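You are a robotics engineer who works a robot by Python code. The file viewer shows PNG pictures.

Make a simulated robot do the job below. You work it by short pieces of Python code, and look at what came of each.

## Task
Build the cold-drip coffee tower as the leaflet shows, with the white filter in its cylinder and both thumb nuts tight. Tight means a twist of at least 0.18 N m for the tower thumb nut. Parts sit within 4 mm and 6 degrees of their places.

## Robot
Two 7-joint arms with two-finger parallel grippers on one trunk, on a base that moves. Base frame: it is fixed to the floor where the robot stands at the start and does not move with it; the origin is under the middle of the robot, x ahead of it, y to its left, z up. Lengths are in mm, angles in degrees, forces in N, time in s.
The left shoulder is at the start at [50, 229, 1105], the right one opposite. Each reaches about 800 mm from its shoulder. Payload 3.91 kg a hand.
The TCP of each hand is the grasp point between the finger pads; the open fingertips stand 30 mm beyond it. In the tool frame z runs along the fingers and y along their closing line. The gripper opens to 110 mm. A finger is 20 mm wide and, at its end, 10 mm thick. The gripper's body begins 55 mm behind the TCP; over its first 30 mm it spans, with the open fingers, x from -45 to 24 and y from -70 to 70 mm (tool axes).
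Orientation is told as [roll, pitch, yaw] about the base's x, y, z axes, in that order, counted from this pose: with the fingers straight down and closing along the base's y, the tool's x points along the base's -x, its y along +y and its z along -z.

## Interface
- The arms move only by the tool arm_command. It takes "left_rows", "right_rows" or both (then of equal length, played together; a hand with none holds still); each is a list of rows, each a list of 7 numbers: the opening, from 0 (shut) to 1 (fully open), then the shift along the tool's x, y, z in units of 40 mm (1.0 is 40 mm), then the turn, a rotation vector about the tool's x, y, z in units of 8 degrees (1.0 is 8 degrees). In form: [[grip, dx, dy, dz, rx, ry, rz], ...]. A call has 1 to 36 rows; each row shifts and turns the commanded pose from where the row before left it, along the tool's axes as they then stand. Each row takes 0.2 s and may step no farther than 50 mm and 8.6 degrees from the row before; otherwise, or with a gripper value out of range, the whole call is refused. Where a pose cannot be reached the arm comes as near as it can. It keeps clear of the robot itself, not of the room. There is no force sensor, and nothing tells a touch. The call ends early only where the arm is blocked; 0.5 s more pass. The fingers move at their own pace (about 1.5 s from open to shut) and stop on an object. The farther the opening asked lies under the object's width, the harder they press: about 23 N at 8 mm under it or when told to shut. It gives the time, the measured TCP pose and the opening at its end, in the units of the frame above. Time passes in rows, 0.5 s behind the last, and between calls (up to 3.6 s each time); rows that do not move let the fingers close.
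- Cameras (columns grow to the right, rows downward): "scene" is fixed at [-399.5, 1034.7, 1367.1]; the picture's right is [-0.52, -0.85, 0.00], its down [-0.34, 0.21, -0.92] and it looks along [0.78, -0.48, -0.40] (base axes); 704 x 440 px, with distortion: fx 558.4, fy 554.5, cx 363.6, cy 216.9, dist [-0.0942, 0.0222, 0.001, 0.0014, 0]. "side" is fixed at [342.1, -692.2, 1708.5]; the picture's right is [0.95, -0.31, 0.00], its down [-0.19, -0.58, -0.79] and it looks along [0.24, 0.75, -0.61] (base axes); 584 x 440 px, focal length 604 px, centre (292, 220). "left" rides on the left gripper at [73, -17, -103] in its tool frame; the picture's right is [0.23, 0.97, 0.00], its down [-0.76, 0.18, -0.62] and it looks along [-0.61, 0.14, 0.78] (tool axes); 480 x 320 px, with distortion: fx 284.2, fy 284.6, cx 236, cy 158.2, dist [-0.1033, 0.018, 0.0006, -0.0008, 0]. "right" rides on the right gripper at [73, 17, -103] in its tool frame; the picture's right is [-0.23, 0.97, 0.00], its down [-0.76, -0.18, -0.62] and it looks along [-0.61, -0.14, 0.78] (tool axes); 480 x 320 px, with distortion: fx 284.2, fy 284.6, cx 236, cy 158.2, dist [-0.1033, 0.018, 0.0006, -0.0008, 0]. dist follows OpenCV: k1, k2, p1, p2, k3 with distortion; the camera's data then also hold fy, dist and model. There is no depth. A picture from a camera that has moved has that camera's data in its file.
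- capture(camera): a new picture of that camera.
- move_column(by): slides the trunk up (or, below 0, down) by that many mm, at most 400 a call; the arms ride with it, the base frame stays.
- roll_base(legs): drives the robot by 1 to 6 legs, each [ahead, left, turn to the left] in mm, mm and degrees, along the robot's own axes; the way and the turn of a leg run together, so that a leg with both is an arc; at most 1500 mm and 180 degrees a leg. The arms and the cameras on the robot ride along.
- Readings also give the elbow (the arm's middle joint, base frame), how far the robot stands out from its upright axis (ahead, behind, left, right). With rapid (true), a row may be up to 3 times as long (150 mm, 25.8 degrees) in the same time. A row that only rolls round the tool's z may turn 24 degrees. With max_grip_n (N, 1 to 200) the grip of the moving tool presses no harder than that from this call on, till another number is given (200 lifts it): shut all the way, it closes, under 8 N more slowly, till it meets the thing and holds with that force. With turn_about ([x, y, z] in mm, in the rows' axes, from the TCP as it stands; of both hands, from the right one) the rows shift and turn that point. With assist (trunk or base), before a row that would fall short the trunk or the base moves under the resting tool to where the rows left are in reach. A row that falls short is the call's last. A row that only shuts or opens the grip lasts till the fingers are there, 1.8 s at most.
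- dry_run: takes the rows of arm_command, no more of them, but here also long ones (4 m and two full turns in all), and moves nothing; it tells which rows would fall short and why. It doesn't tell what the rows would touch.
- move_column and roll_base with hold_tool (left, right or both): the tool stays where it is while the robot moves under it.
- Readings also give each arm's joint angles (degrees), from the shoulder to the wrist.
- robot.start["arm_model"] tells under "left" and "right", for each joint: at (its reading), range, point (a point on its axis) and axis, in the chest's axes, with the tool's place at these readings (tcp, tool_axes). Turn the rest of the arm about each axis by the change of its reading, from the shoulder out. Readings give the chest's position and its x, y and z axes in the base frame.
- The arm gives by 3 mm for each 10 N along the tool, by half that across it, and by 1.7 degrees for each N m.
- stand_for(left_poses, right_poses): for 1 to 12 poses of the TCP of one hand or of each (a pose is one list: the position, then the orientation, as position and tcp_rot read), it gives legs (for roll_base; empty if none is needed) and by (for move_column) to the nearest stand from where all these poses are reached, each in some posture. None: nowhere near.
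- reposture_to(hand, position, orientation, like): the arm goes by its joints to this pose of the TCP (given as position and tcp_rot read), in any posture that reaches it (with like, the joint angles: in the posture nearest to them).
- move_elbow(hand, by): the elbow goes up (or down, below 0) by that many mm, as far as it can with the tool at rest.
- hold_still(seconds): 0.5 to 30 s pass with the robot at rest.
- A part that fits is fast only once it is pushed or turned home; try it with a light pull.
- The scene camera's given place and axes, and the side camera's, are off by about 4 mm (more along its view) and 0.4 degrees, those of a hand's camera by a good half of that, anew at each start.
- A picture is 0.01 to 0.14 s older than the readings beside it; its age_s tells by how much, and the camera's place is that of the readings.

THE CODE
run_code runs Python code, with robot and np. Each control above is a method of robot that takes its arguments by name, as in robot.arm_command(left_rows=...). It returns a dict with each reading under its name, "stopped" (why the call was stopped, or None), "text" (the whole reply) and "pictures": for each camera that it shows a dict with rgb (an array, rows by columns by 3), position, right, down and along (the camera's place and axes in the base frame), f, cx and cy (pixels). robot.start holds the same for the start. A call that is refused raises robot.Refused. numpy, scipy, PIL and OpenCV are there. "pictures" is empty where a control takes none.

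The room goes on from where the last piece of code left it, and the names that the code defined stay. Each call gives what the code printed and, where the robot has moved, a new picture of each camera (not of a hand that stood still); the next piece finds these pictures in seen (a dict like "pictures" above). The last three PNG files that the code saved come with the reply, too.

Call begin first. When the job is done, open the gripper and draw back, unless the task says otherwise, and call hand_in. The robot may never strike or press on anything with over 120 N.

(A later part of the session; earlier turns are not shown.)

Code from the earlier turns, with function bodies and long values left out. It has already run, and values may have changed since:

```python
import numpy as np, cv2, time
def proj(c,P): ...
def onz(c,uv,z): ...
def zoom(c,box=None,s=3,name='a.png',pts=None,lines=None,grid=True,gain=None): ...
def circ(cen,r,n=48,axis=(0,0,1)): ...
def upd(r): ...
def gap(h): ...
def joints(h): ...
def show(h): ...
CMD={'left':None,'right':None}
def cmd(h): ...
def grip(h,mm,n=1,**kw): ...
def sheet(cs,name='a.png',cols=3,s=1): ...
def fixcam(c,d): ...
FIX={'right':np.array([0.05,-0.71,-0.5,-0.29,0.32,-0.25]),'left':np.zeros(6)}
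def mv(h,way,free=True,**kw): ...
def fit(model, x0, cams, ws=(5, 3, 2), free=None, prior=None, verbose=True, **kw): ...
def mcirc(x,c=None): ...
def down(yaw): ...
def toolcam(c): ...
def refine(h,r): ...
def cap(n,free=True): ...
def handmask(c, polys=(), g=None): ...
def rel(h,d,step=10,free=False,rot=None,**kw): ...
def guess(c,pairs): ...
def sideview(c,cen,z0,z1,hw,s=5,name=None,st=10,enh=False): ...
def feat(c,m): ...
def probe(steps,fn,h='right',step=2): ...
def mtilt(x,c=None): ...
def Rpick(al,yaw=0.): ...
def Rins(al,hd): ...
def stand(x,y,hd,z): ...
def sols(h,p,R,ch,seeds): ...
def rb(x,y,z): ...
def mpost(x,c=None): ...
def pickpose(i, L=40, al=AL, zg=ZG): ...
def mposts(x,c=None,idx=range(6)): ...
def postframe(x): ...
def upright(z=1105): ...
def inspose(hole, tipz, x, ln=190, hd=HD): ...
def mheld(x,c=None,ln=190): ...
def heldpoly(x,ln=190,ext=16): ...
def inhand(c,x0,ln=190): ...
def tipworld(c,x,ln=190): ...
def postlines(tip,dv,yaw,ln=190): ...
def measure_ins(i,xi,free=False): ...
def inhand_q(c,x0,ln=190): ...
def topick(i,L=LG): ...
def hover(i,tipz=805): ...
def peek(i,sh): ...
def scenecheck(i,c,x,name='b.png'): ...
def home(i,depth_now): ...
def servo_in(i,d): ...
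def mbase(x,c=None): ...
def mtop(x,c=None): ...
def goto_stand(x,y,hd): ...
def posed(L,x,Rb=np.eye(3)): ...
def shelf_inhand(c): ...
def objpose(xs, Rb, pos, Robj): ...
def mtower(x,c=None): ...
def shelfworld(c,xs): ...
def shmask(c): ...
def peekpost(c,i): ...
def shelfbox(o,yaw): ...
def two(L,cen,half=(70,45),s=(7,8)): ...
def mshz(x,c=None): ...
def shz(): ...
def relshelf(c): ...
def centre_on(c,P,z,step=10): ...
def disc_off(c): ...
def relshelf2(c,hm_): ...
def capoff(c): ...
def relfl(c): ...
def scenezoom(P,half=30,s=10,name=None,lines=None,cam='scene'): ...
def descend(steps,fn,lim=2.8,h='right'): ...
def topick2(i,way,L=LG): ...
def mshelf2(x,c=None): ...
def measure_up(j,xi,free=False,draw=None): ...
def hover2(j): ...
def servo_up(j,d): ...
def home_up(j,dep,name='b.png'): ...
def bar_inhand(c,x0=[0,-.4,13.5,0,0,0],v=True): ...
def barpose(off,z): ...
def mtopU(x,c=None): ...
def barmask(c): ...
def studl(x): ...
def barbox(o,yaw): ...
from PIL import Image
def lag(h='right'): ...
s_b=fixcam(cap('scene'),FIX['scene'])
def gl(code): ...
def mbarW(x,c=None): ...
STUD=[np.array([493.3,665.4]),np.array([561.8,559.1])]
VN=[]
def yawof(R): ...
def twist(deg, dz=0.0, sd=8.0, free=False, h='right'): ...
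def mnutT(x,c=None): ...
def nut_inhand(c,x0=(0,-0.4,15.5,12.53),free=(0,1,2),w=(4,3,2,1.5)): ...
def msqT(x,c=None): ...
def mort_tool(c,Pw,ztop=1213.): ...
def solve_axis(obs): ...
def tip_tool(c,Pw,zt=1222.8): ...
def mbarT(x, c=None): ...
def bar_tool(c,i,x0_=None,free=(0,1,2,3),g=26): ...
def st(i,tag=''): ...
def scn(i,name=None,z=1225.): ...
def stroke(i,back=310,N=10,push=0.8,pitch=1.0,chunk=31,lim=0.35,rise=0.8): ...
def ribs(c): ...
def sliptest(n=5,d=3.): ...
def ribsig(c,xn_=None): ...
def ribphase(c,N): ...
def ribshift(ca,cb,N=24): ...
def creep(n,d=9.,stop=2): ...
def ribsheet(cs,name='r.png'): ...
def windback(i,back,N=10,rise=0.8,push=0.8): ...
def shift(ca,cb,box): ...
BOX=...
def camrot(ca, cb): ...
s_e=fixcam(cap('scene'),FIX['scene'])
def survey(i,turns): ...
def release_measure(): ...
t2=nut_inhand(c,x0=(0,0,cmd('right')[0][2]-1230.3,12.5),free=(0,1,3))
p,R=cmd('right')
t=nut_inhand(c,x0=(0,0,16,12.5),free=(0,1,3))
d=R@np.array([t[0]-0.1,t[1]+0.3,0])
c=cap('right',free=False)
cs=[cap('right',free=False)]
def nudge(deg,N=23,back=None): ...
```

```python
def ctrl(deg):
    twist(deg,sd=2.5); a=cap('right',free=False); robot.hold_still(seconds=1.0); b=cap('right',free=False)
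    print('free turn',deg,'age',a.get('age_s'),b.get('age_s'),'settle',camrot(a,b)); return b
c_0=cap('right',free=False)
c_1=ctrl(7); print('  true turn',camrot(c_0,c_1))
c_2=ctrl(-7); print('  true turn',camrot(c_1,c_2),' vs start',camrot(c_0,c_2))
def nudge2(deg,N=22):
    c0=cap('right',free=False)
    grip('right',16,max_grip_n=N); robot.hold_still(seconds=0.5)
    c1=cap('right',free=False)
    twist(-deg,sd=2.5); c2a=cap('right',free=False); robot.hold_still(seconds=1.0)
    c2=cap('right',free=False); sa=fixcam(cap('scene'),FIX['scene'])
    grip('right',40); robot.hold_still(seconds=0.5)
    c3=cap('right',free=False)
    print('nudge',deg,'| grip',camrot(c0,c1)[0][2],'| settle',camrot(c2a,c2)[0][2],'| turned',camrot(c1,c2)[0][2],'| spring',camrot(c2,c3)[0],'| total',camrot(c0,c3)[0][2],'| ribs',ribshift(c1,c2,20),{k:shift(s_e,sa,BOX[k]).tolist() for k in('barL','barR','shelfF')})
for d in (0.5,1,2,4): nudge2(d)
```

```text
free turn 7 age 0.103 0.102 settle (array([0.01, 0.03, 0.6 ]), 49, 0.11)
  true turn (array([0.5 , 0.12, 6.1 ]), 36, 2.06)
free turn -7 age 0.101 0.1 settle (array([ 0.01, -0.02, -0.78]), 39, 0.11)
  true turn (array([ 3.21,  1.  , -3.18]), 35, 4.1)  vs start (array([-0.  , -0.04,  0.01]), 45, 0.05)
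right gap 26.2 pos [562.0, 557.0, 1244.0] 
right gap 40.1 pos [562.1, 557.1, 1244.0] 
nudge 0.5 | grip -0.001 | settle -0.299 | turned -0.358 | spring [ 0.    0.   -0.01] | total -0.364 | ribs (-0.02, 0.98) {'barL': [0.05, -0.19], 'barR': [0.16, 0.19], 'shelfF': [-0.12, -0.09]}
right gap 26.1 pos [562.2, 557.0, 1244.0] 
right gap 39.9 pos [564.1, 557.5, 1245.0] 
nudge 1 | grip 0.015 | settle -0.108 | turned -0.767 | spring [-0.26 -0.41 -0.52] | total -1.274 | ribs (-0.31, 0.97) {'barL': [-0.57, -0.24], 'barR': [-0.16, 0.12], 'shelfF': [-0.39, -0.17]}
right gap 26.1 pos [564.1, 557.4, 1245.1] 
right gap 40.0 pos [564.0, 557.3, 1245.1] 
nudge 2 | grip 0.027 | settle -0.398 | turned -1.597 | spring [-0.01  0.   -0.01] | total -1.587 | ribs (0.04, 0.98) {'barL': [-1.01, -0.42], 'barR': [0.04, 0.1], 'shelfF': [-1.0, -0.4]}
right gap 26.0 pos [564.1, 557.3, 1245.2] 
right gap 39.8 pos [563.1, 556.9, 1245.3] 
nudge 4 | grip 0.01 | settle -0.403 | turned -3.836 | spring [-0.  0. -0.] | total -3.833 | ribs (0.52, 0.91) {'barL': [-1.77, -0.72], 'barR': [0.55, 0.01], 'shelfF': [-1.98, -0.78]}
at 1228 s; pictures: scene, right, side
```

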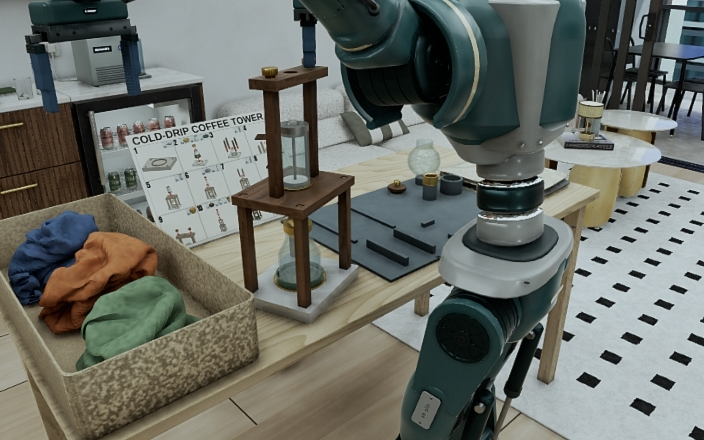

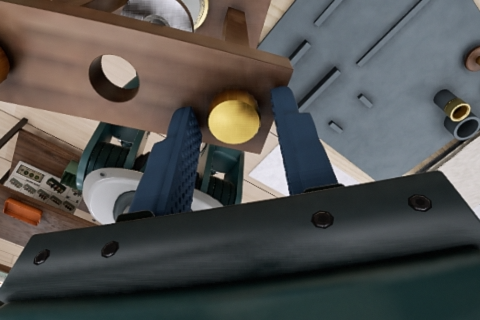

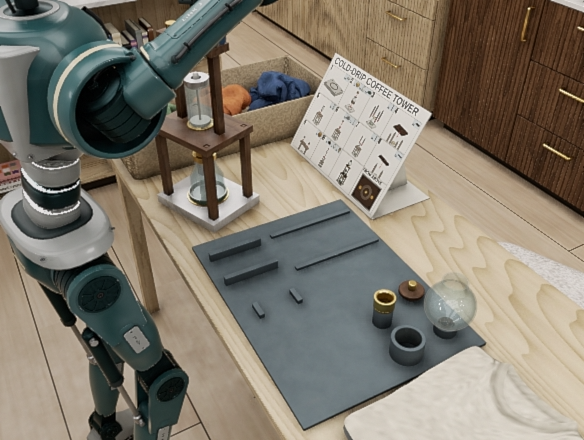

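```python
print('lag',lag())
def settled():
    upd(robot.hold_still(seconds=0.8)); return cap('right',free=False)
def bar_z(c,i=1):
    return bar_tool(c,i,g=gap('right'))
twist(20,sd=5)
rel('right',[0,0,7],step=2,quiet=True)
c=settled(); print('open',bar_z(c),nut_inhand(c,x0=(0,0,23,12.5)),lag())
grip('right',16,max_grip_n=10)
cA=settled(); xA=nut_inhand(cA,x0=(0,0,23,12.5),free=(0,1,2)); print('gripped',bar_z(cA),xA,lag())
zA=nut_inhand(cA,x0=xA,free=(1,2))
log=[]
for k in range(6):
    rel('right',[0,0,-1.5],step=0.75,quiet=True)
    c=settled(); x_=nut_inhand(c,x0=zA if not log else log[-1],free=(1,2)); log.append(x_)
    print('cmd down %.1f'%(1.5*(k+1)),'slid %.2f'%(zA[2]-x_[2]),'bar',np.round(bar_z(c)[2],1),'z lag',lag()[0][2])
    if zA[2]-x_[2]>3.5: break
scn(1,'s.png')
```

```text
lag (array([ 1. , -0.4,  0.1]), array([-0.01, -0.16, -0.02]))
open [  1.44   0.72  37.66 137.21] [ 1.17 -0.23 22.42 12.5 ] (array([ 0.7,  0.3, -0.2]), array([-0.05, -0.14, -0.32]))
right gap 26.1 pos [562.8, 557.6, 1252.0] 
gripped [  1.47   0.73  37.55 137.23] [ 1.58 -0.34 21.8  12.5 ] (array([ 0.8,  0.3, -0.2]), array([ 0.06, -0.06, -0.12]))
cmd down 1.5 slid -0.01 bar 37.6 z lag 0.8
cmd down 3.0 slid 0.01 bar 37.4 z lag 2.3
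cmd down 4.5 slid 0.03 bar 37.4 z lag 3.8
cmd down 6.0 slid 1.24 bar 36.6 z lag 4.2
cmd down 7.5 slid 2.84 bar 35.2 z lag 4.4
cmd down 9.0 slid 3.87 bar 34.2 z lag 6.1
at 1242 s; pictures: scene, right, side, s.png
```

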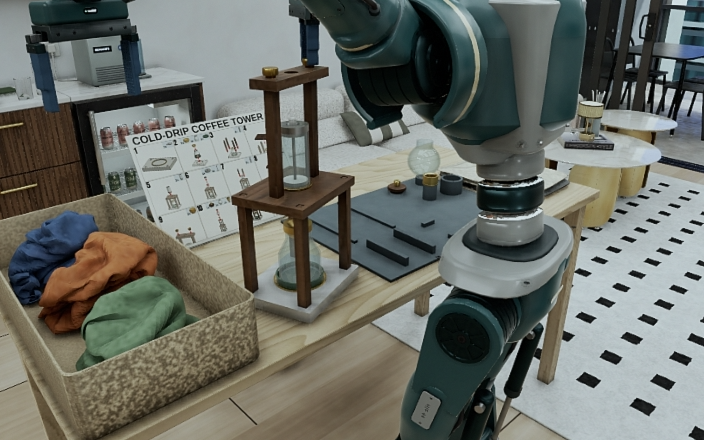

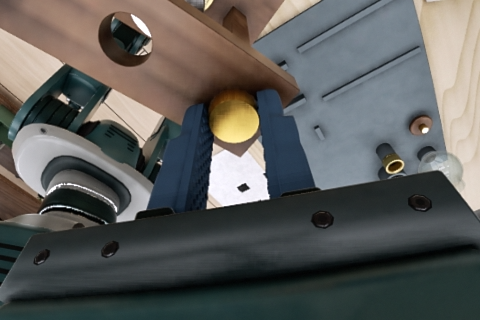

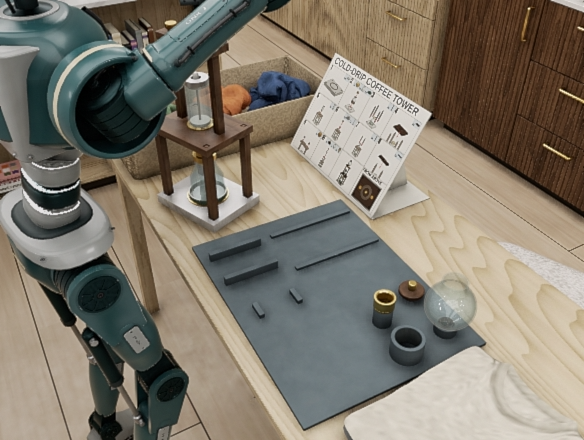

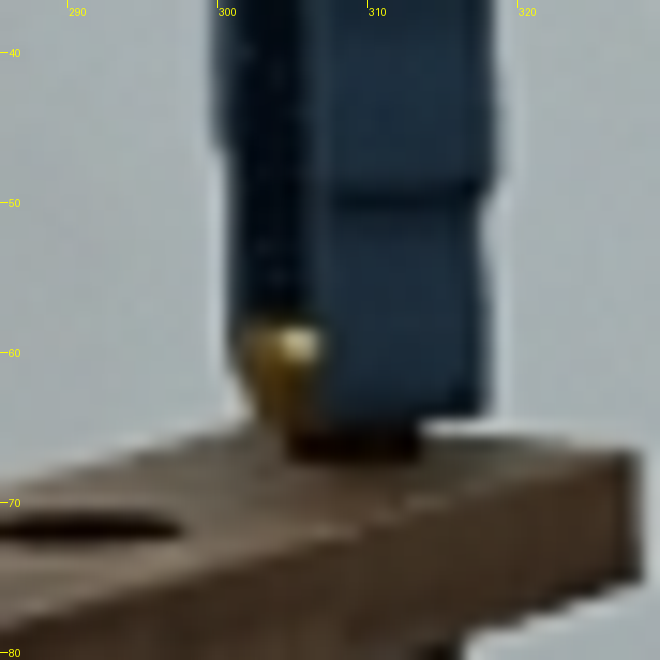

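```python
rel('right',[0,0,4.9],step=1.5,quiet=True)
grip('right',40)
c=settled(); print(bar_z(c),nut_inhand(c,x0=(0,0,18,12.5)),lag())
def prove(i,N=13,n=15,d=4.):
    grip('right',16,max_grip_n=N)
    cs=[settled()]; tot=0
    for k in range(n):
        twist(-d,sd=2); cs.append(settled()); sa=fixcam(cap('scene'),FIX['scene'])
        s_=ribshift(cs[-2],cs[-1],20); tot+=s_[0]
        sh={k_:shift(s_e,sa,BOX[k_]).tolist() for k_ in ('barL','barR','shelfF','baseF')}
        print('turned %.0f slipped %.1f'%(d*(k+1),-tot),s_,gap('right'),sh)
        if abs(sh['baseF'][0])>0.7 or abs(sh['shelfF'][0])>3.2: break
    grip('right',40)
    return cs
cs=prove(1); ribsheet(cs)
```

```text
right gap 40.3 pos [562.1, 558.0, 1249.2] 
[  1.78   1.22  34.75 137.21] [ 1.67  0.31 19.18 12.5 ] (array([0. , 0.7, 1. ]), array([-0.05, -0.14, -0.22]))
right gap 25.9 pos [562.3, 557.8, 1249.1] 
turned 4 slipped 2.5 (-2.47, 0.97) 25.9 {'barL': [-1.62, -0.62], 'barR': [0.02, 0.13], 'shelfF': [-1.63, -0.6], 'baseF': [-0.36, 0.06]}
turned 8 slipped -2.7 (5.21, 0.89) 25.9 {'barL': [-1.94, -0.68], 'barR': [-0.21, 0.1], 'shelfF': [-1.95, -0.7], 'baseF': [-0.37, 0.08]}
turned 12 slipped -7.1 (4.39, 0.72) 26.0 {'barL': [-1.71, -0.63], 'barR': [0.01, 0.08], 'shelfF': [-1.67, -0.65], 'baseF': [-0.35, 0.08]}
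turned 16 slipped -1.7 (-5.39, 0.8) 26.0 {'barL': [-0.68, -0.36], 'barR': [-0.07, 0.14], 'shelfF': [-0.63, -0.3], 'baseF': [-0.29, 0.1]}
turned 20 slipped 4.9 (-6.64, 0.9) 26.2 {'barL': [-1.77, -0.56], 'barR': [-0.15, 0.07], 'shelfF': [-1.57, -0.56], 'baseF': [-0.37, 0.1]}
turned 24 slipped 8.7 (-3.8, 0.96) 26.2 {'barL': [-2.33, -0.71], 'barR': [-0.12, 0.03], 'shelfF': [-2.33, -0.8], 'baseF': [-0.4, 0.05]}
turned 28 slipped 6.1 (2.56, 0.86) 26.6 {'barL': [-2.33, -0.74], 'barR': [-0.11, -0.05], 'shelfF': [-2.36, -0.84], 'baseF': [-0.4, 0.03]}
turned 32 slipped 5.5 (0.63, 0.77) 26.8 {'barL': [-2.07, -0.69], 'barR': [-0.22, -0.08], 'shelfF': [-2.08, -0.76], 'baseF': [-0.38, 0.06]}
turned 36 slipped -1.0 (6.55, 0.65) 26.8 {'barL': [-1.21, -0.48], 'barR': [-0.12, -0.1], 'shelfF': [-1.19, -0.44], 'baseF': [-0.33, 0.09]}
turned 40 slipped -8.0 (7.0, 0.84) 26.5 {'barL': [-0.04, -0.19], 'barR': [-0.07, -0.07], 'shelfF': [-0.17, -0.12], 'baseF': [-0.25, 0.09]}
turned 44 slipped -14.4 (6.33, 0.41) 26.1 {'barL': [-0.05, -0.22], 'barR': [-0.12, -0.13], 'shelfF': [-0.17, -0.12], 'baseF': [-0.26, 0.07]}
turned 48 slipped -8.1 (-6.31, 0.67) 25.9 {'barL': [-0.48, -0.33], 'barR': [-0.06, -0.16], 'shelfF': [-0.53, -0.26], 'baseF': [-0.27, -0.02]}
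turned 52 slipped -11.4 (3.38, 0.85) 25.8 {'barL': [-1.79, -0.78], 'barR': [0.09, -0.33], 'shelfF': [-1.99, -0.85], 'baseF': [-0.35, -0.05]}
turned 56 slipped -4.4 (-7.03, 0.8) 26.3 {'barL': [-1.86, -0.79], 'barR': [0.14, -0.34], 'shelfF': [-2.06, -0.86], 'baseF': [-0.41, 0.0]}
turned 60 slipped 1.2 (-5.57, 0.23) 26.3 {'barL': [-2.0, -0.73], 'barR': [0.32, -0.29], 'shelfF': [-2.13, -0.76], 'baseF': [-0.38, 0.04]}
right gap 40.0 pos [562.4, 557.5, 1249.0]
at 1270 s; pictures: scene, right, side, r.png
```

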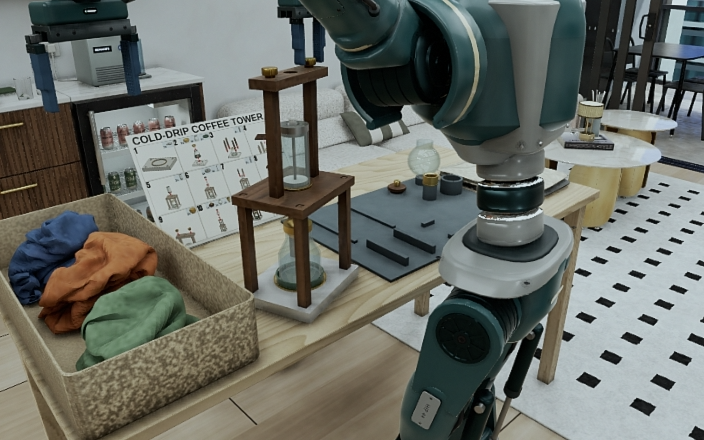

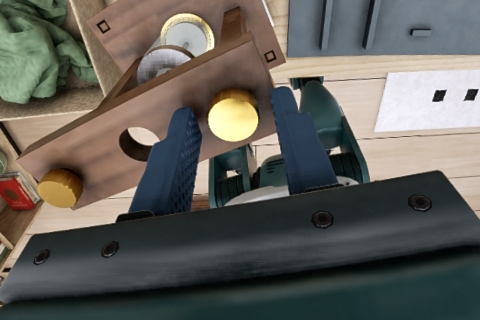

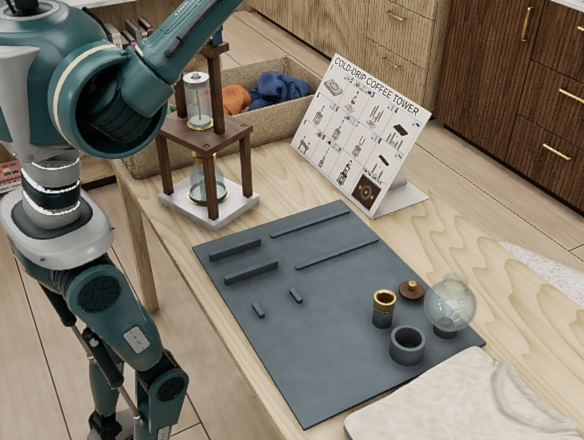

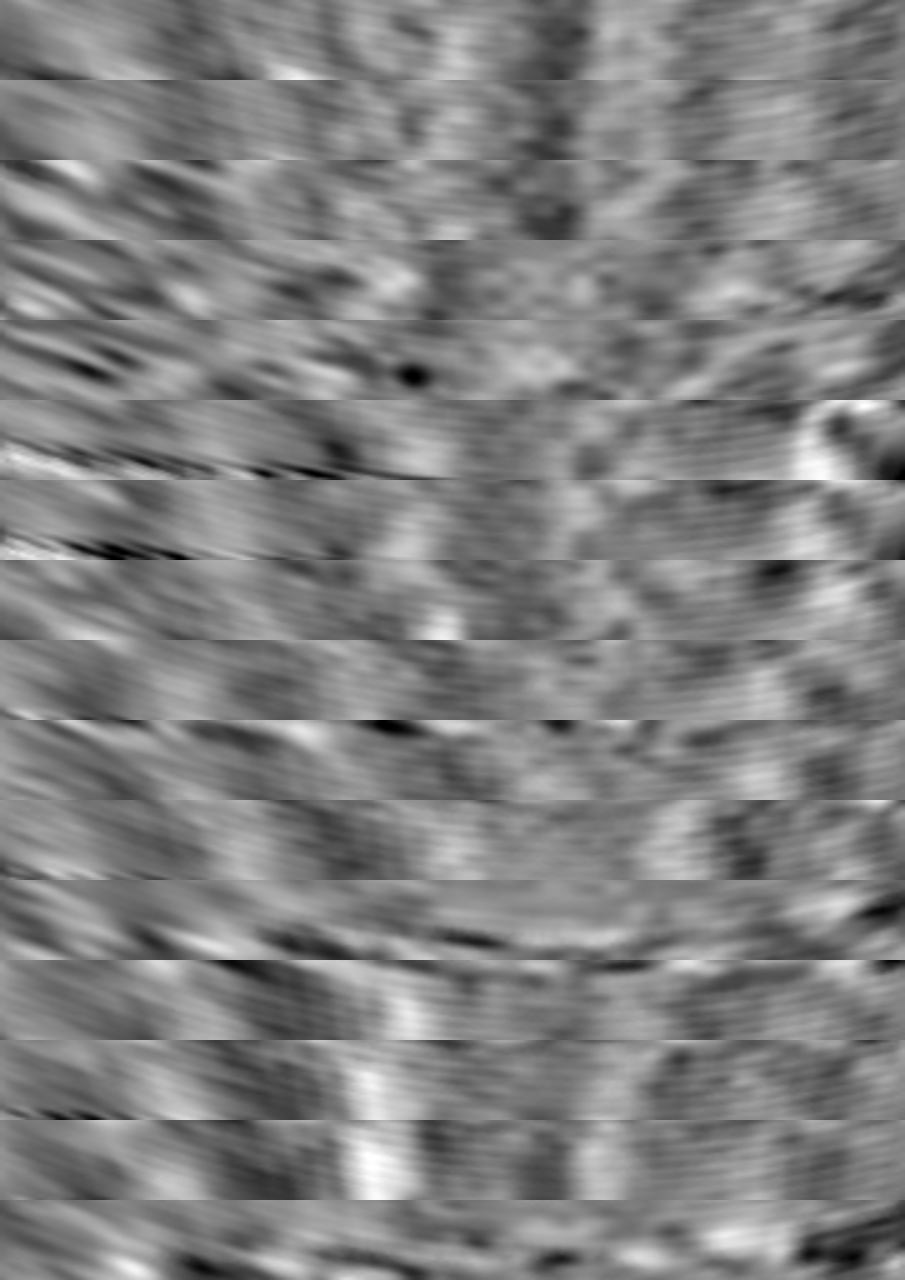

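```python
sa=fixcam(cap('scene'),FIX['scene']); print({k:shift(s_e,sa,b).tolist() for k,b in BOX.items()})
rel('right',[0,0,38],step=10,free=True,quiet=True)
twist(100,free=True); print(yawof(cmd('right')[1]),joints('right'))
mv('right',[(np.array([*((STUD[0]+STUD[1])/2),1288.]),down(-60),15),(np.array([494.3,665.6,1288.]),down(-60),15),(np.array([494.3,665.6,1262.]),down(-60),10)],quiet=True)
c=settled(); t=nut_inhand(c,x0=(0,0,32,12.5)); print(t,cmd('right')[0],bar_tool(c,0,g=40))
p,R=cmd('right'); d=R@np.array([t[0]-0.15,t[1]+0.4,0])
rel('right',[d[0],d[1],-(t[2]-16.5)],step=5,quiet=True)
c=settled(); t=nut_inhand(c,x0=(0,0,16.5,12.5)); print(t,cmd('right')[0],bar_tool(c,0,g=40))
zoom(toolcam(c),(150,30,330,170),5,'r.png',lines=mnutT(t)); scn(0,'s.png')
```

```text
{'barL': [-0.02, -0.2], 'postL': [-0.05, 0.33], 'shelfL': [-0.07, -0.04], 'shelfR': [-0.06, 0.01], 'shelfF': [-0.13, -0.08], 'baseF': [-0.24, 0.07], 'baseR': [-0.04, 0.01], 'barR': [-0.18, -0.48], 'postR': [-0.12, 0.54]}
-59.552976934724484 [118.7  13.4 -86.7  89.4 -61.8  99.6 -17.9]
[ 1.01  0.22 34.03 12.5 ] [ 494.36  665.32 1262.06] [ 1.49  0.28 50.53 -2.68]
[ 0.18 -1.47 15.79 12.5 ] [ 494.46  666.37 1244.53] [ 0.47 -1.63 32.83 -2.84]
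at 1283 s; pictures: scene, right, side, r.png, s.png
```

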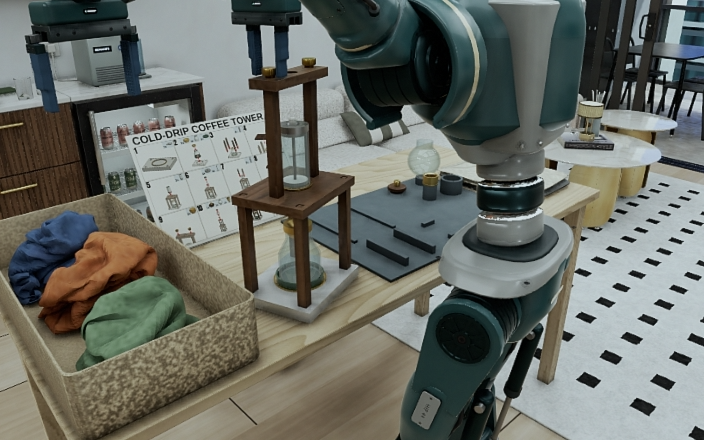

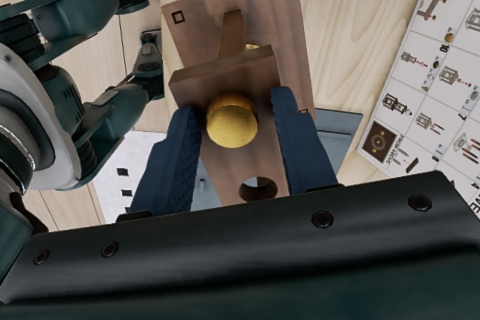

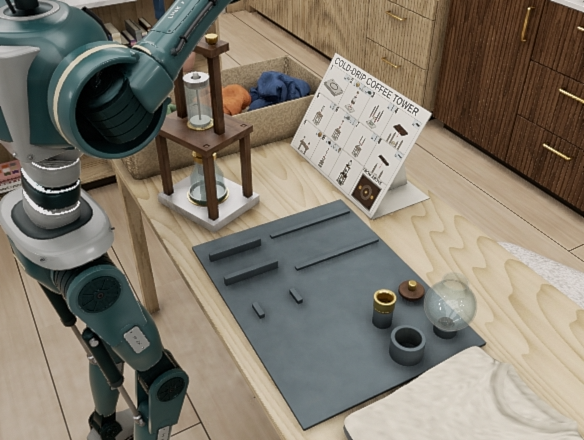

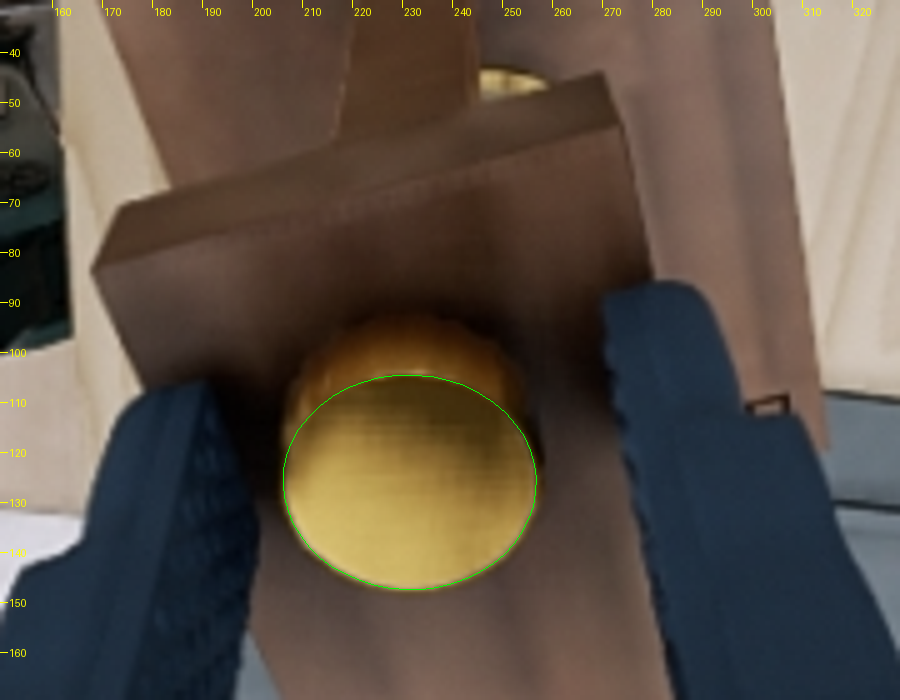

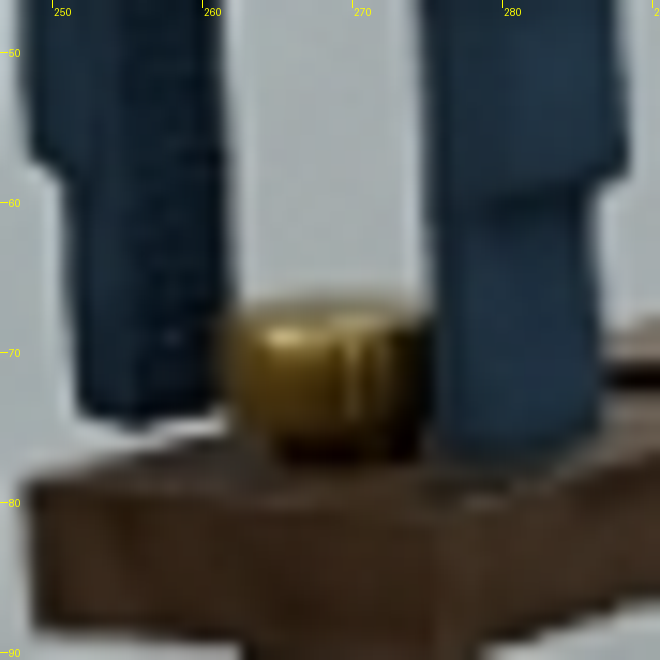

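```python
p,R=cmd('right'); d=R@np.array([0,-1.1,0]); rel('right',d+[0,0,0.3],step=3,quiet=True)
def ribph(c,xn_,N=20):
    A_,s_=ribsig(c,xn_); w=np.hanning(len(A_)); return (s_*w*np.exp(-1j*N*np.radians(A_))).sum(1)/w.sum()
def prove(i,N=13,n=15,d=4.,xn_=(0.3,-0.3)):
    grip('right',16,max_grip_n=N)
    rel('right',[0,0,-0.6],step=2,quiet=True)
    cs=[settled()]; tot=0
    for k in range(n):
        twist(-d,sd=2); cs.append(settled()); sa=fixcam(cap('scene'),FIX['scene'])
        a_,b_=ribph(cs[-2],xn_),ribph(cs[-1],xn_); z=np.vdot(a_,b_); s_=-np.degrees(np.angle(z))/20; tot+=s_
        sh={k_:shift(s_e,sa,BOX[k_]).tolist() for k_ in ('barR','shelfR','baseF')}
        print('turned %.0f slipped %.1f (%.1f, q %.2f)'%(d*(k+1),-tot,-s_,abs(z)/np.linalg.norm(a_)/np.linalg.norm(b_)),gap('right'),sh)
        if abs(sh['baseF'][0])>0.7 or abs(sh['shelfR'][0])>3.2: break
    grip('right',40)
    return cs
csR=cs
cs=prove(0)
sheet([Image.fromarray(np.clip(128+700*ribsig(c_,(0.3,-0.3))[1][::-1],0,255).astype(np.uint8)).resize((724,64)).convert('RGB') for pair in zip(cs,csR) for c_ in pair],'r.png',2)
tot=0
for k in range(len(csR)-1):
    z=np.vdot(ribph(csR[k],(1.2,-0.3)),ribph(csR[k+1],(1.2,-0.3))); tot+=np.degrees(np.angle(z))/20
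print('right nut slipped',tot)
```

```text
right gap 26.0 pos [493.8, 666.0, 1245.0] 
turned 4 slipped 1.2 (1.2, q 0.81) 26.3 {'barR': [1.86, 0.24], 'shelfR': [1.26, 0.13], 'baseF': [-0.24, 0.12]}
turned 8 slipped 1.5 (0.3, q 0.91) 26.4 {'barR': [2.58, 0.17], 'shelfR': [1.89, 0.15], 'baseF': [-0.22, -0.0]}
turned 12 slipped 2.8 (1.3, q 0.86) 26.1 {'barR': [2.81, 0.16], 'shelfR': [2.15, 0.16], 'baseF': [-0.25, 0.14]}
turned 16 slipped 5.6 (2.8, q 0.92) 26.2 {'barR': [2.61, 0.16], 'shelfR': [1.94, 0.1], 'baseF': [-0.25, 0.15]}
turned 20 slipped 9.3 (3.7, q 0.88) 26.5 {'barR': [1.95, 0.18], 'shelfR': [1.49, 0.17], 'baseF': [-0.3, 0.11]}
turned 24 slipped 14.0 (4.7, q 0.78) 26.6 {'barR': [2.05, 0.22], 'shelfR': [1.23, 0.15], 'baseF': [-0.23, 0.03]}
turned 28 slipped 18.7 (4.8, q 0.82) 26.5 {'barR': [1.34, 0.31], 'shelfR': [0.68, 0.1], 'baseF': [-0.27, 0.14]}
turned 32 slipped 22.8 (4.0, q 0.79) 26.2 {'barR': [0.72, 0.3], 'shelfR': [0.2, 0.09], 'baseF': [-0.27, 0.11]}
turned 36 slipped 26.9 (4.2, q 0.84) 26.1 {'barR': [0.78, 0.29], 'shelfR': [0.25, 0.07], 'baseF': [-0.29, 0.12]}
turned 40 slipped 29.3 (2.3, q 0.92) 26.1 {'barR': [1.65, 0.25], 'shelfR': [1.0, 0.11], 'baseF': [-0.29, 0.12]}
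turned 44 slipped 32.5 (3.3, q 0.91) 26.0 {'barR': [1.13, 0.29], 'shelfR': [0.71, 0.2], 'baseF': [-0.29, 0.14]}
turned 48 slipped 36.5 (4.0, q 0.87) 26.0 {'barR': [1.16, 0.23], 'shelfR': [0.9, 0.17], 'baseF': [-0.3, 0.14]}
turned 52 slipped 39.9 (3.4, q 0.75) 26.0 {'barR': [0.95, 0.26], 'shelfR': [0.72, 0.21], 'baseF': [-0.31, 0.14]}
turned 56 slipped 44.8 (4.9, q 0.77) 26.0 {'barR': [0.58, 0.29], 'shelfR': [0.29, 0.13], 'baseF': [-0.3, 0.12]}
turned 60 slipped 46.2 (1.5, q 0.72) 26.2 {'barR': [1.1, 0.23], 'shelfR': [0.75, 0.12], 'baseF': [-0.28, 0.13]}
right gap 40.1 pos [493.1, 666.6, 1244.0] 
right nut slipped 50.27679605166878
at 1310 s; pictures: scene, right, side, r.png
```

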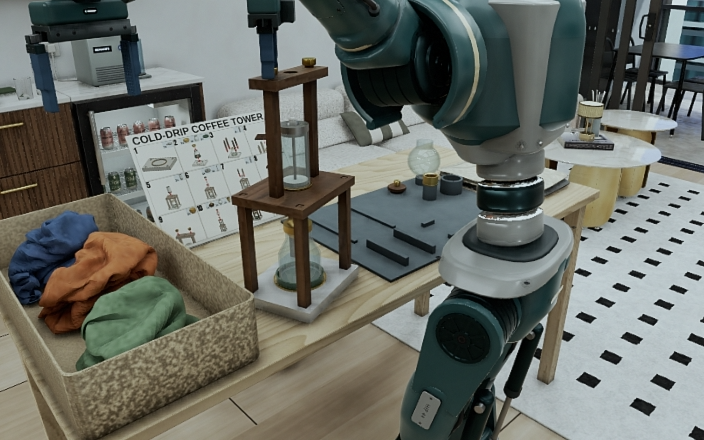

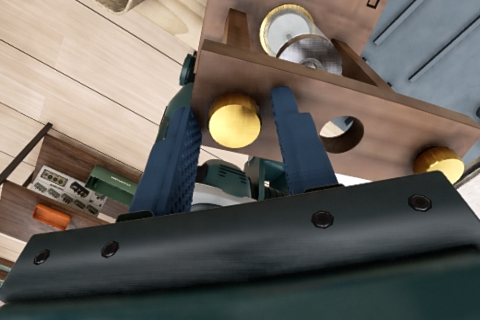

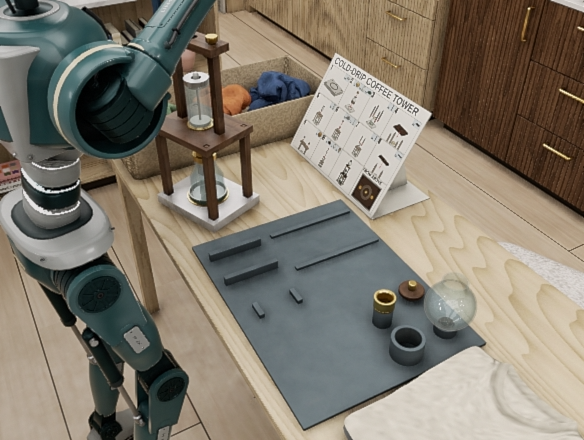

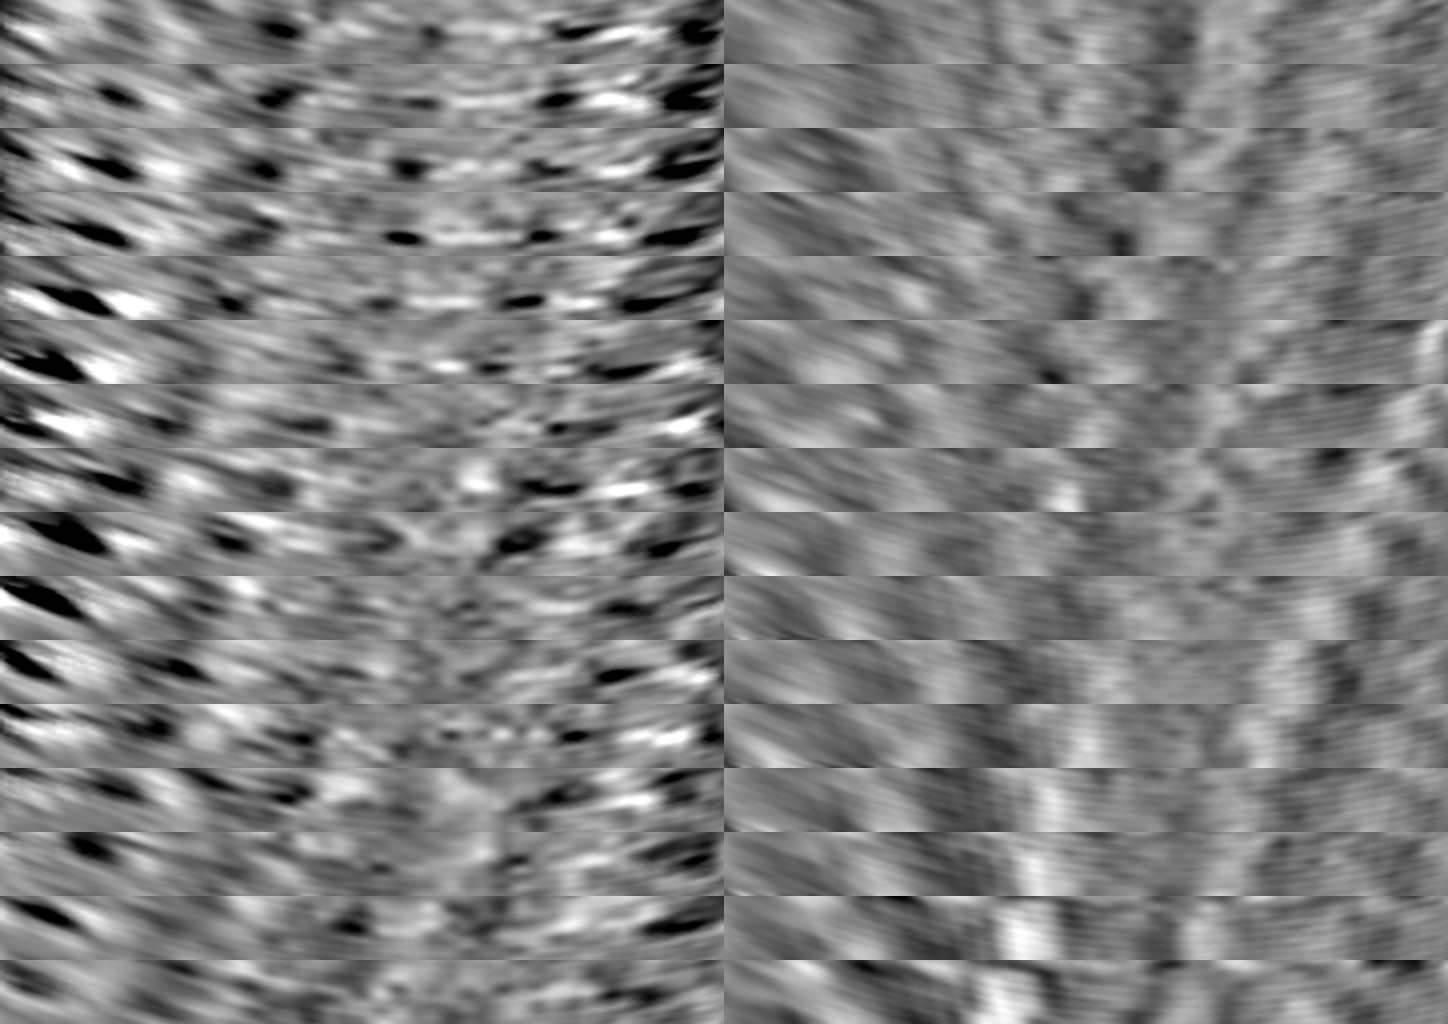

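```python
CMD['right']=None
rel('right',[0,0,60],step=10,free=True,quiet=True)
mv('right',[(np.array([545,590,1305.]),down(-70),20),(np.array([650,400,1305.]),down(-40),30)],quiet=True)
s_g=fixcam(cap('scene'),FIX['scene']); print({k:shift(s_e,s_g,b).tolist() for k,b in BOX.items()})
sheet([zoom(s_b,(225,45,365,330),4,None),zoom(s_g,(225,45,365,330),4,None)],'s.png',2)
mv('right',[(np.array([700,230,1180.]),down(-30),30),(np.array([780,90,980.]),down(-30),30),(np.array([785.5,74,915.]),down(-30),15)],quiet=True)
grip('right',70)
VV=[settled()]
show('right')
zoom(VV[0],None,2,'r.png')
```

```text
{'barL': [0.06, -0.23], 'postL': [-0.01, 0.34], 'shelfL': [-0.07, -0.1], 'shelfR': [0.06, 0.01], 'shelfF': [-0.17, -0.12], 'baseF': [-0.27, 0.06], 'baseR': [-0.01, 0.03], 'barR': [0.05, 0.3], 'postR': [0.03, -0.15]}
right gap 69.8 pos [784.9, 71.0, 916.0] 
right pos [784.9, 71.0, 916.1] rot [-0.1, 0.0, -29.9] gap 69.8 q [85.2, 75.9, -115.6, 80.3, -85.8, 60.1, -123.3] elb [541.8, -28.1, 1252.9] t 1321.6
at 1322 s; pictures: scene, right, side, s.png, r.png
```

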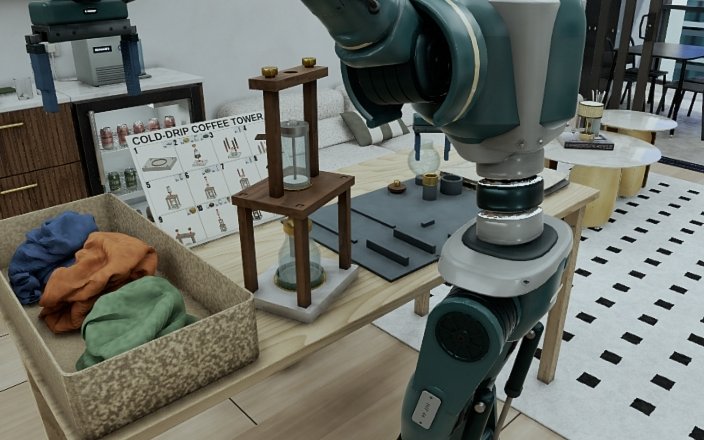

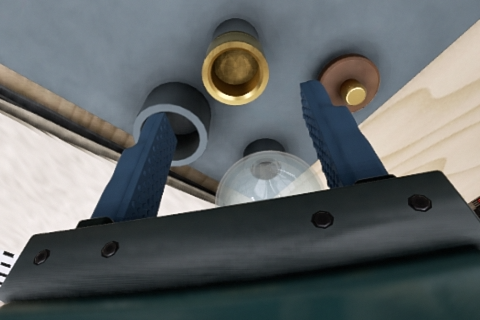

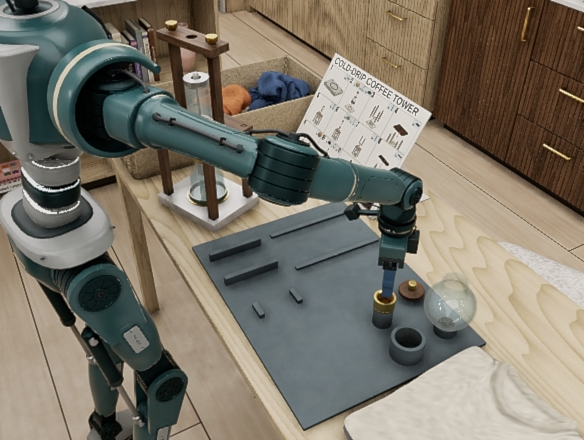

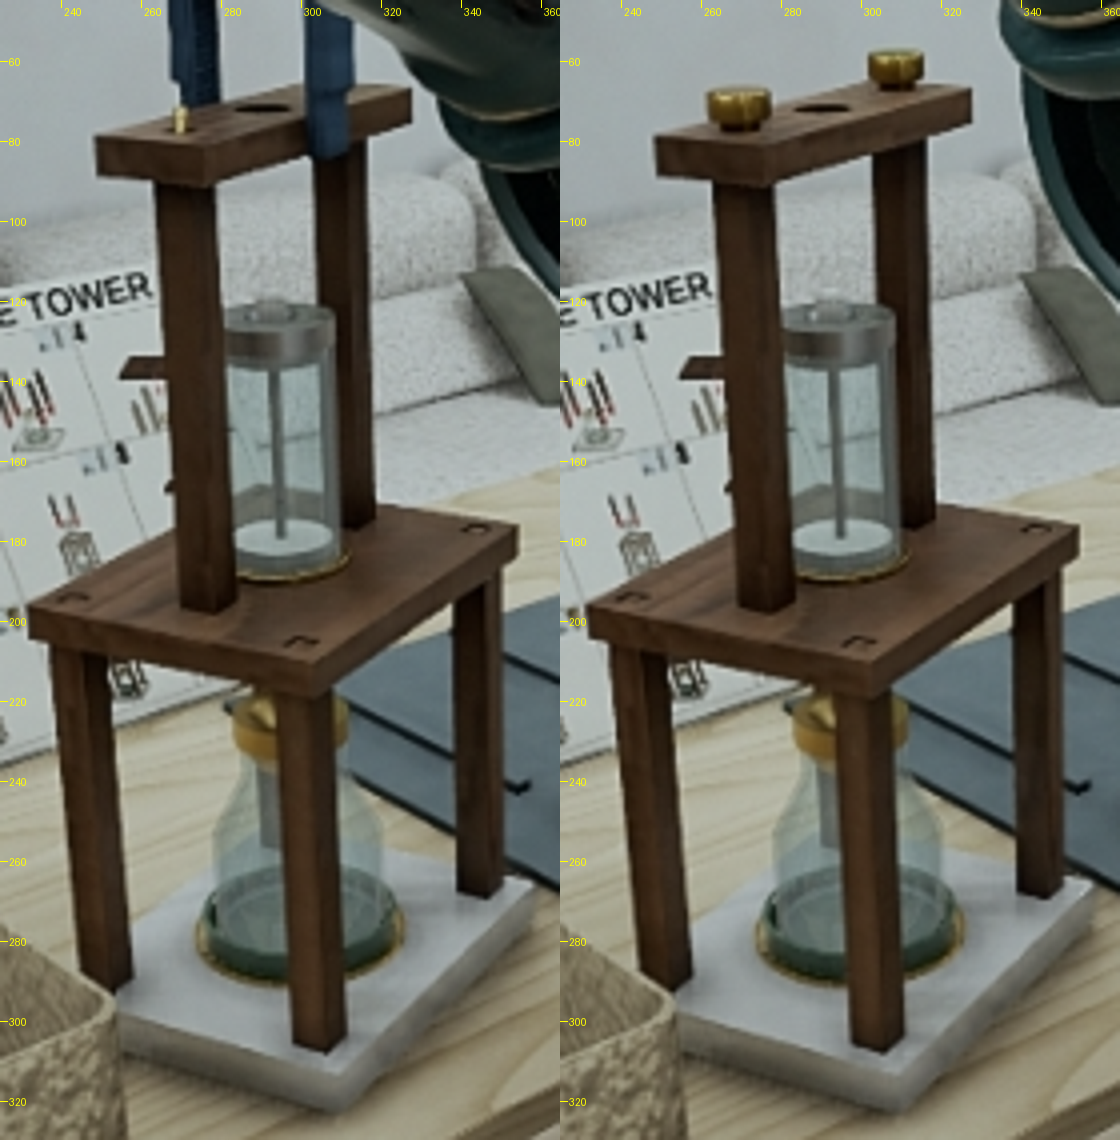

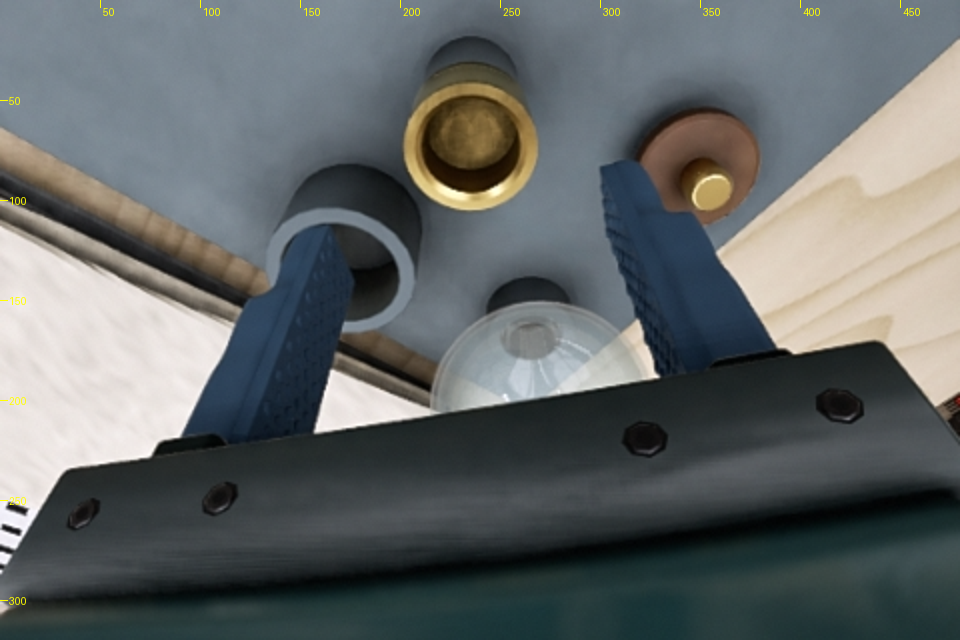

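```python
def snap():
    upd(robot.hold_still(seconds=0.5)); return cap('right')
VV=[snap()]
mv('right',[(np.array([785.5,74,915.]),down(-110),15)],quiet=True); VV.append(snap())
mv('right',[(np.array([785.5,74,885.]),down(-70),15)],quiet=True); VV.append(snap())
xv=fit(mcirc,np.array([785.5,74,837,22]),VV,ws=(5,3,2,1.5))
for c in VV: print(fit(mcirc,xv,[c],ws=(3,2,1.5),free=[0,1,3],verbose=False),np.round(c['est'][0],1))
ims=[]
for c in VV:
    uv=proj(c,np.array([[xv[0],xv[1],828]]))[0]
    ims.append(zoom(c,(int(uv[0])-55,max(0,int(uv[1])-55),int(uv[0])+55,max(0,int(uv[1])-55)+110),5,None,lines=mcirc(xv)+[circ([xv[0],xv[1],812],xv[3])]))
sheet(ims,'r.png',3)
sideview(VN[1],xv[:2],760,850,40,s=8,name='n.png',st=10)
```

```text
fit [784.75  74.29 842.59  19.96] n 145 med 0.55
[784.59  73.38 842.59  19.97] [785.2  72.1 915.8]
[784.76  73.98 842.59  20.05] [785.8  72.4 915.9]
[784.33  74.47 842.59  19.94] [785.4  74.  885.1]
at 1328 s; pictures: scene, right, side, r.png, n.png
```

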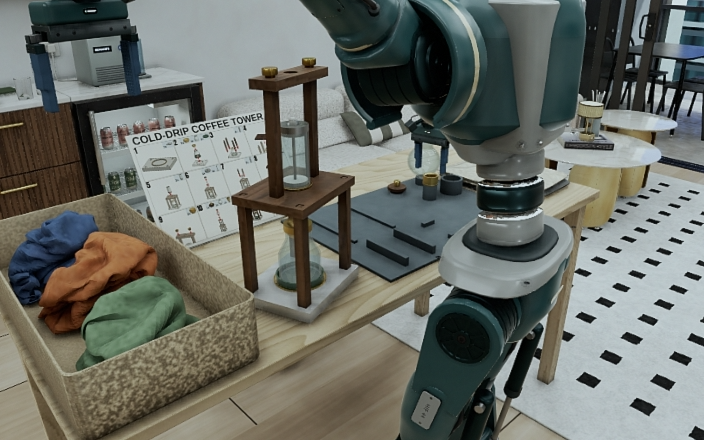

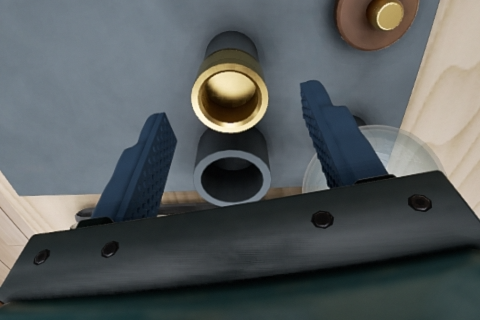

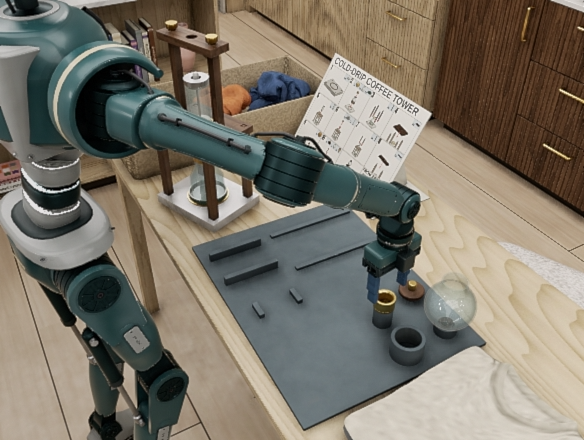

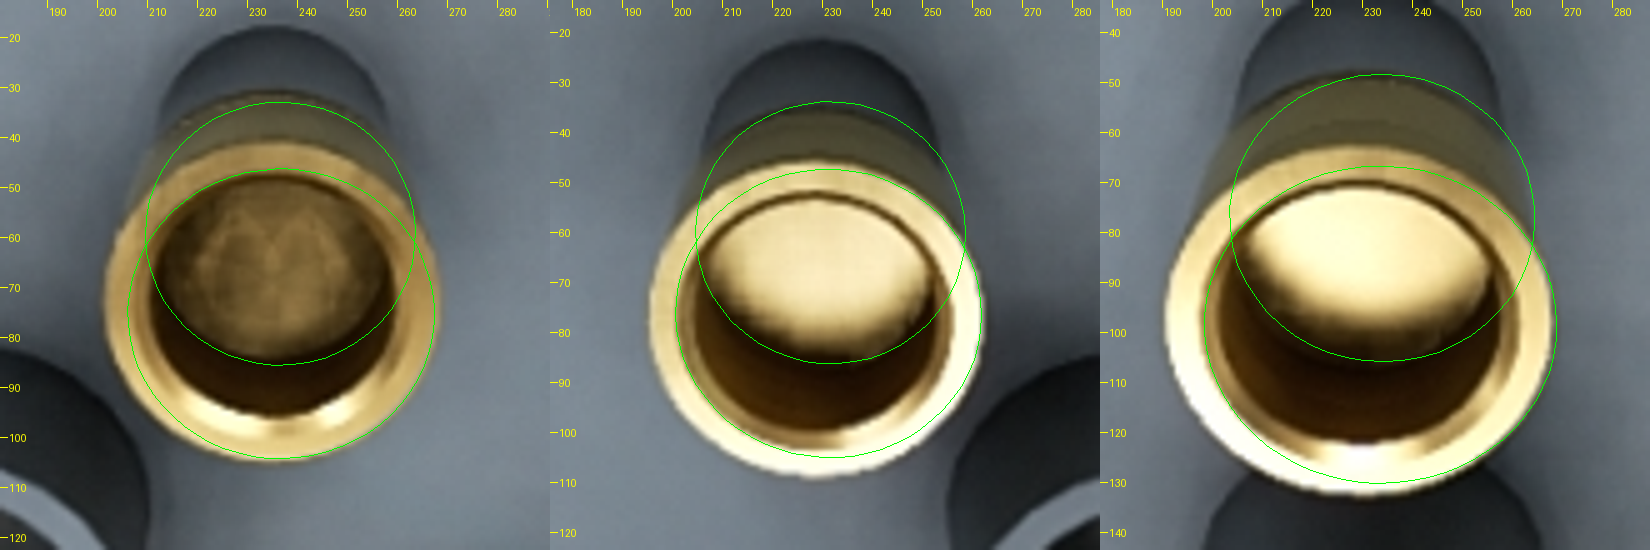

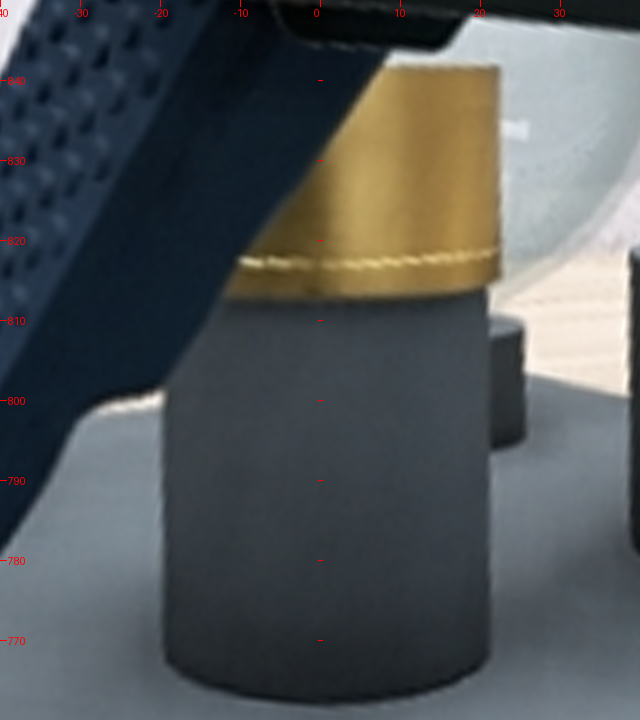

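```python
xs_=[]
for c,uv in zip(VV,[(235,73.8),(228.5,78.3),(229.6,99.5)]):
    t=onz(c,uv,841.5); x_=fit(mcirc,np.array([*t,21.9]),[c],ws=(2.5,2,1.5),free=[0,1,3],verbose=False); print(x_); xs_.append(x_)
xv=fit(mcirc,np.mean(xs_,0),VV,ws=(2,1.5,1.5))
ims=[]
for c,x_ in zip(VV,xs_):
    uv=proj(c,np.array([[xv[0],xv[1],828]]))[0]
    ims.append(zoom(c,(int(uv[0])-55,max(0,int(uv[1])-55),int(uv[0])+55,max(0,int(uv[1])-55)+110),5,None,lines=mcirc(x_)+[circ([x_[0],x_[1],814.5],x_[3]),circ(x_[:3],16.3)]))
sheet(ims,'r.png',3)
```

```text
[783.2   74.07 841.5   21.87]
[782.48  74.1  841.5   21.97]
[782.26  73.69 841.5   21.98]
fit [782.66  74.47 842.82  21.75] n 183 med 0.21
at 1328 s; pictures: r.png
```

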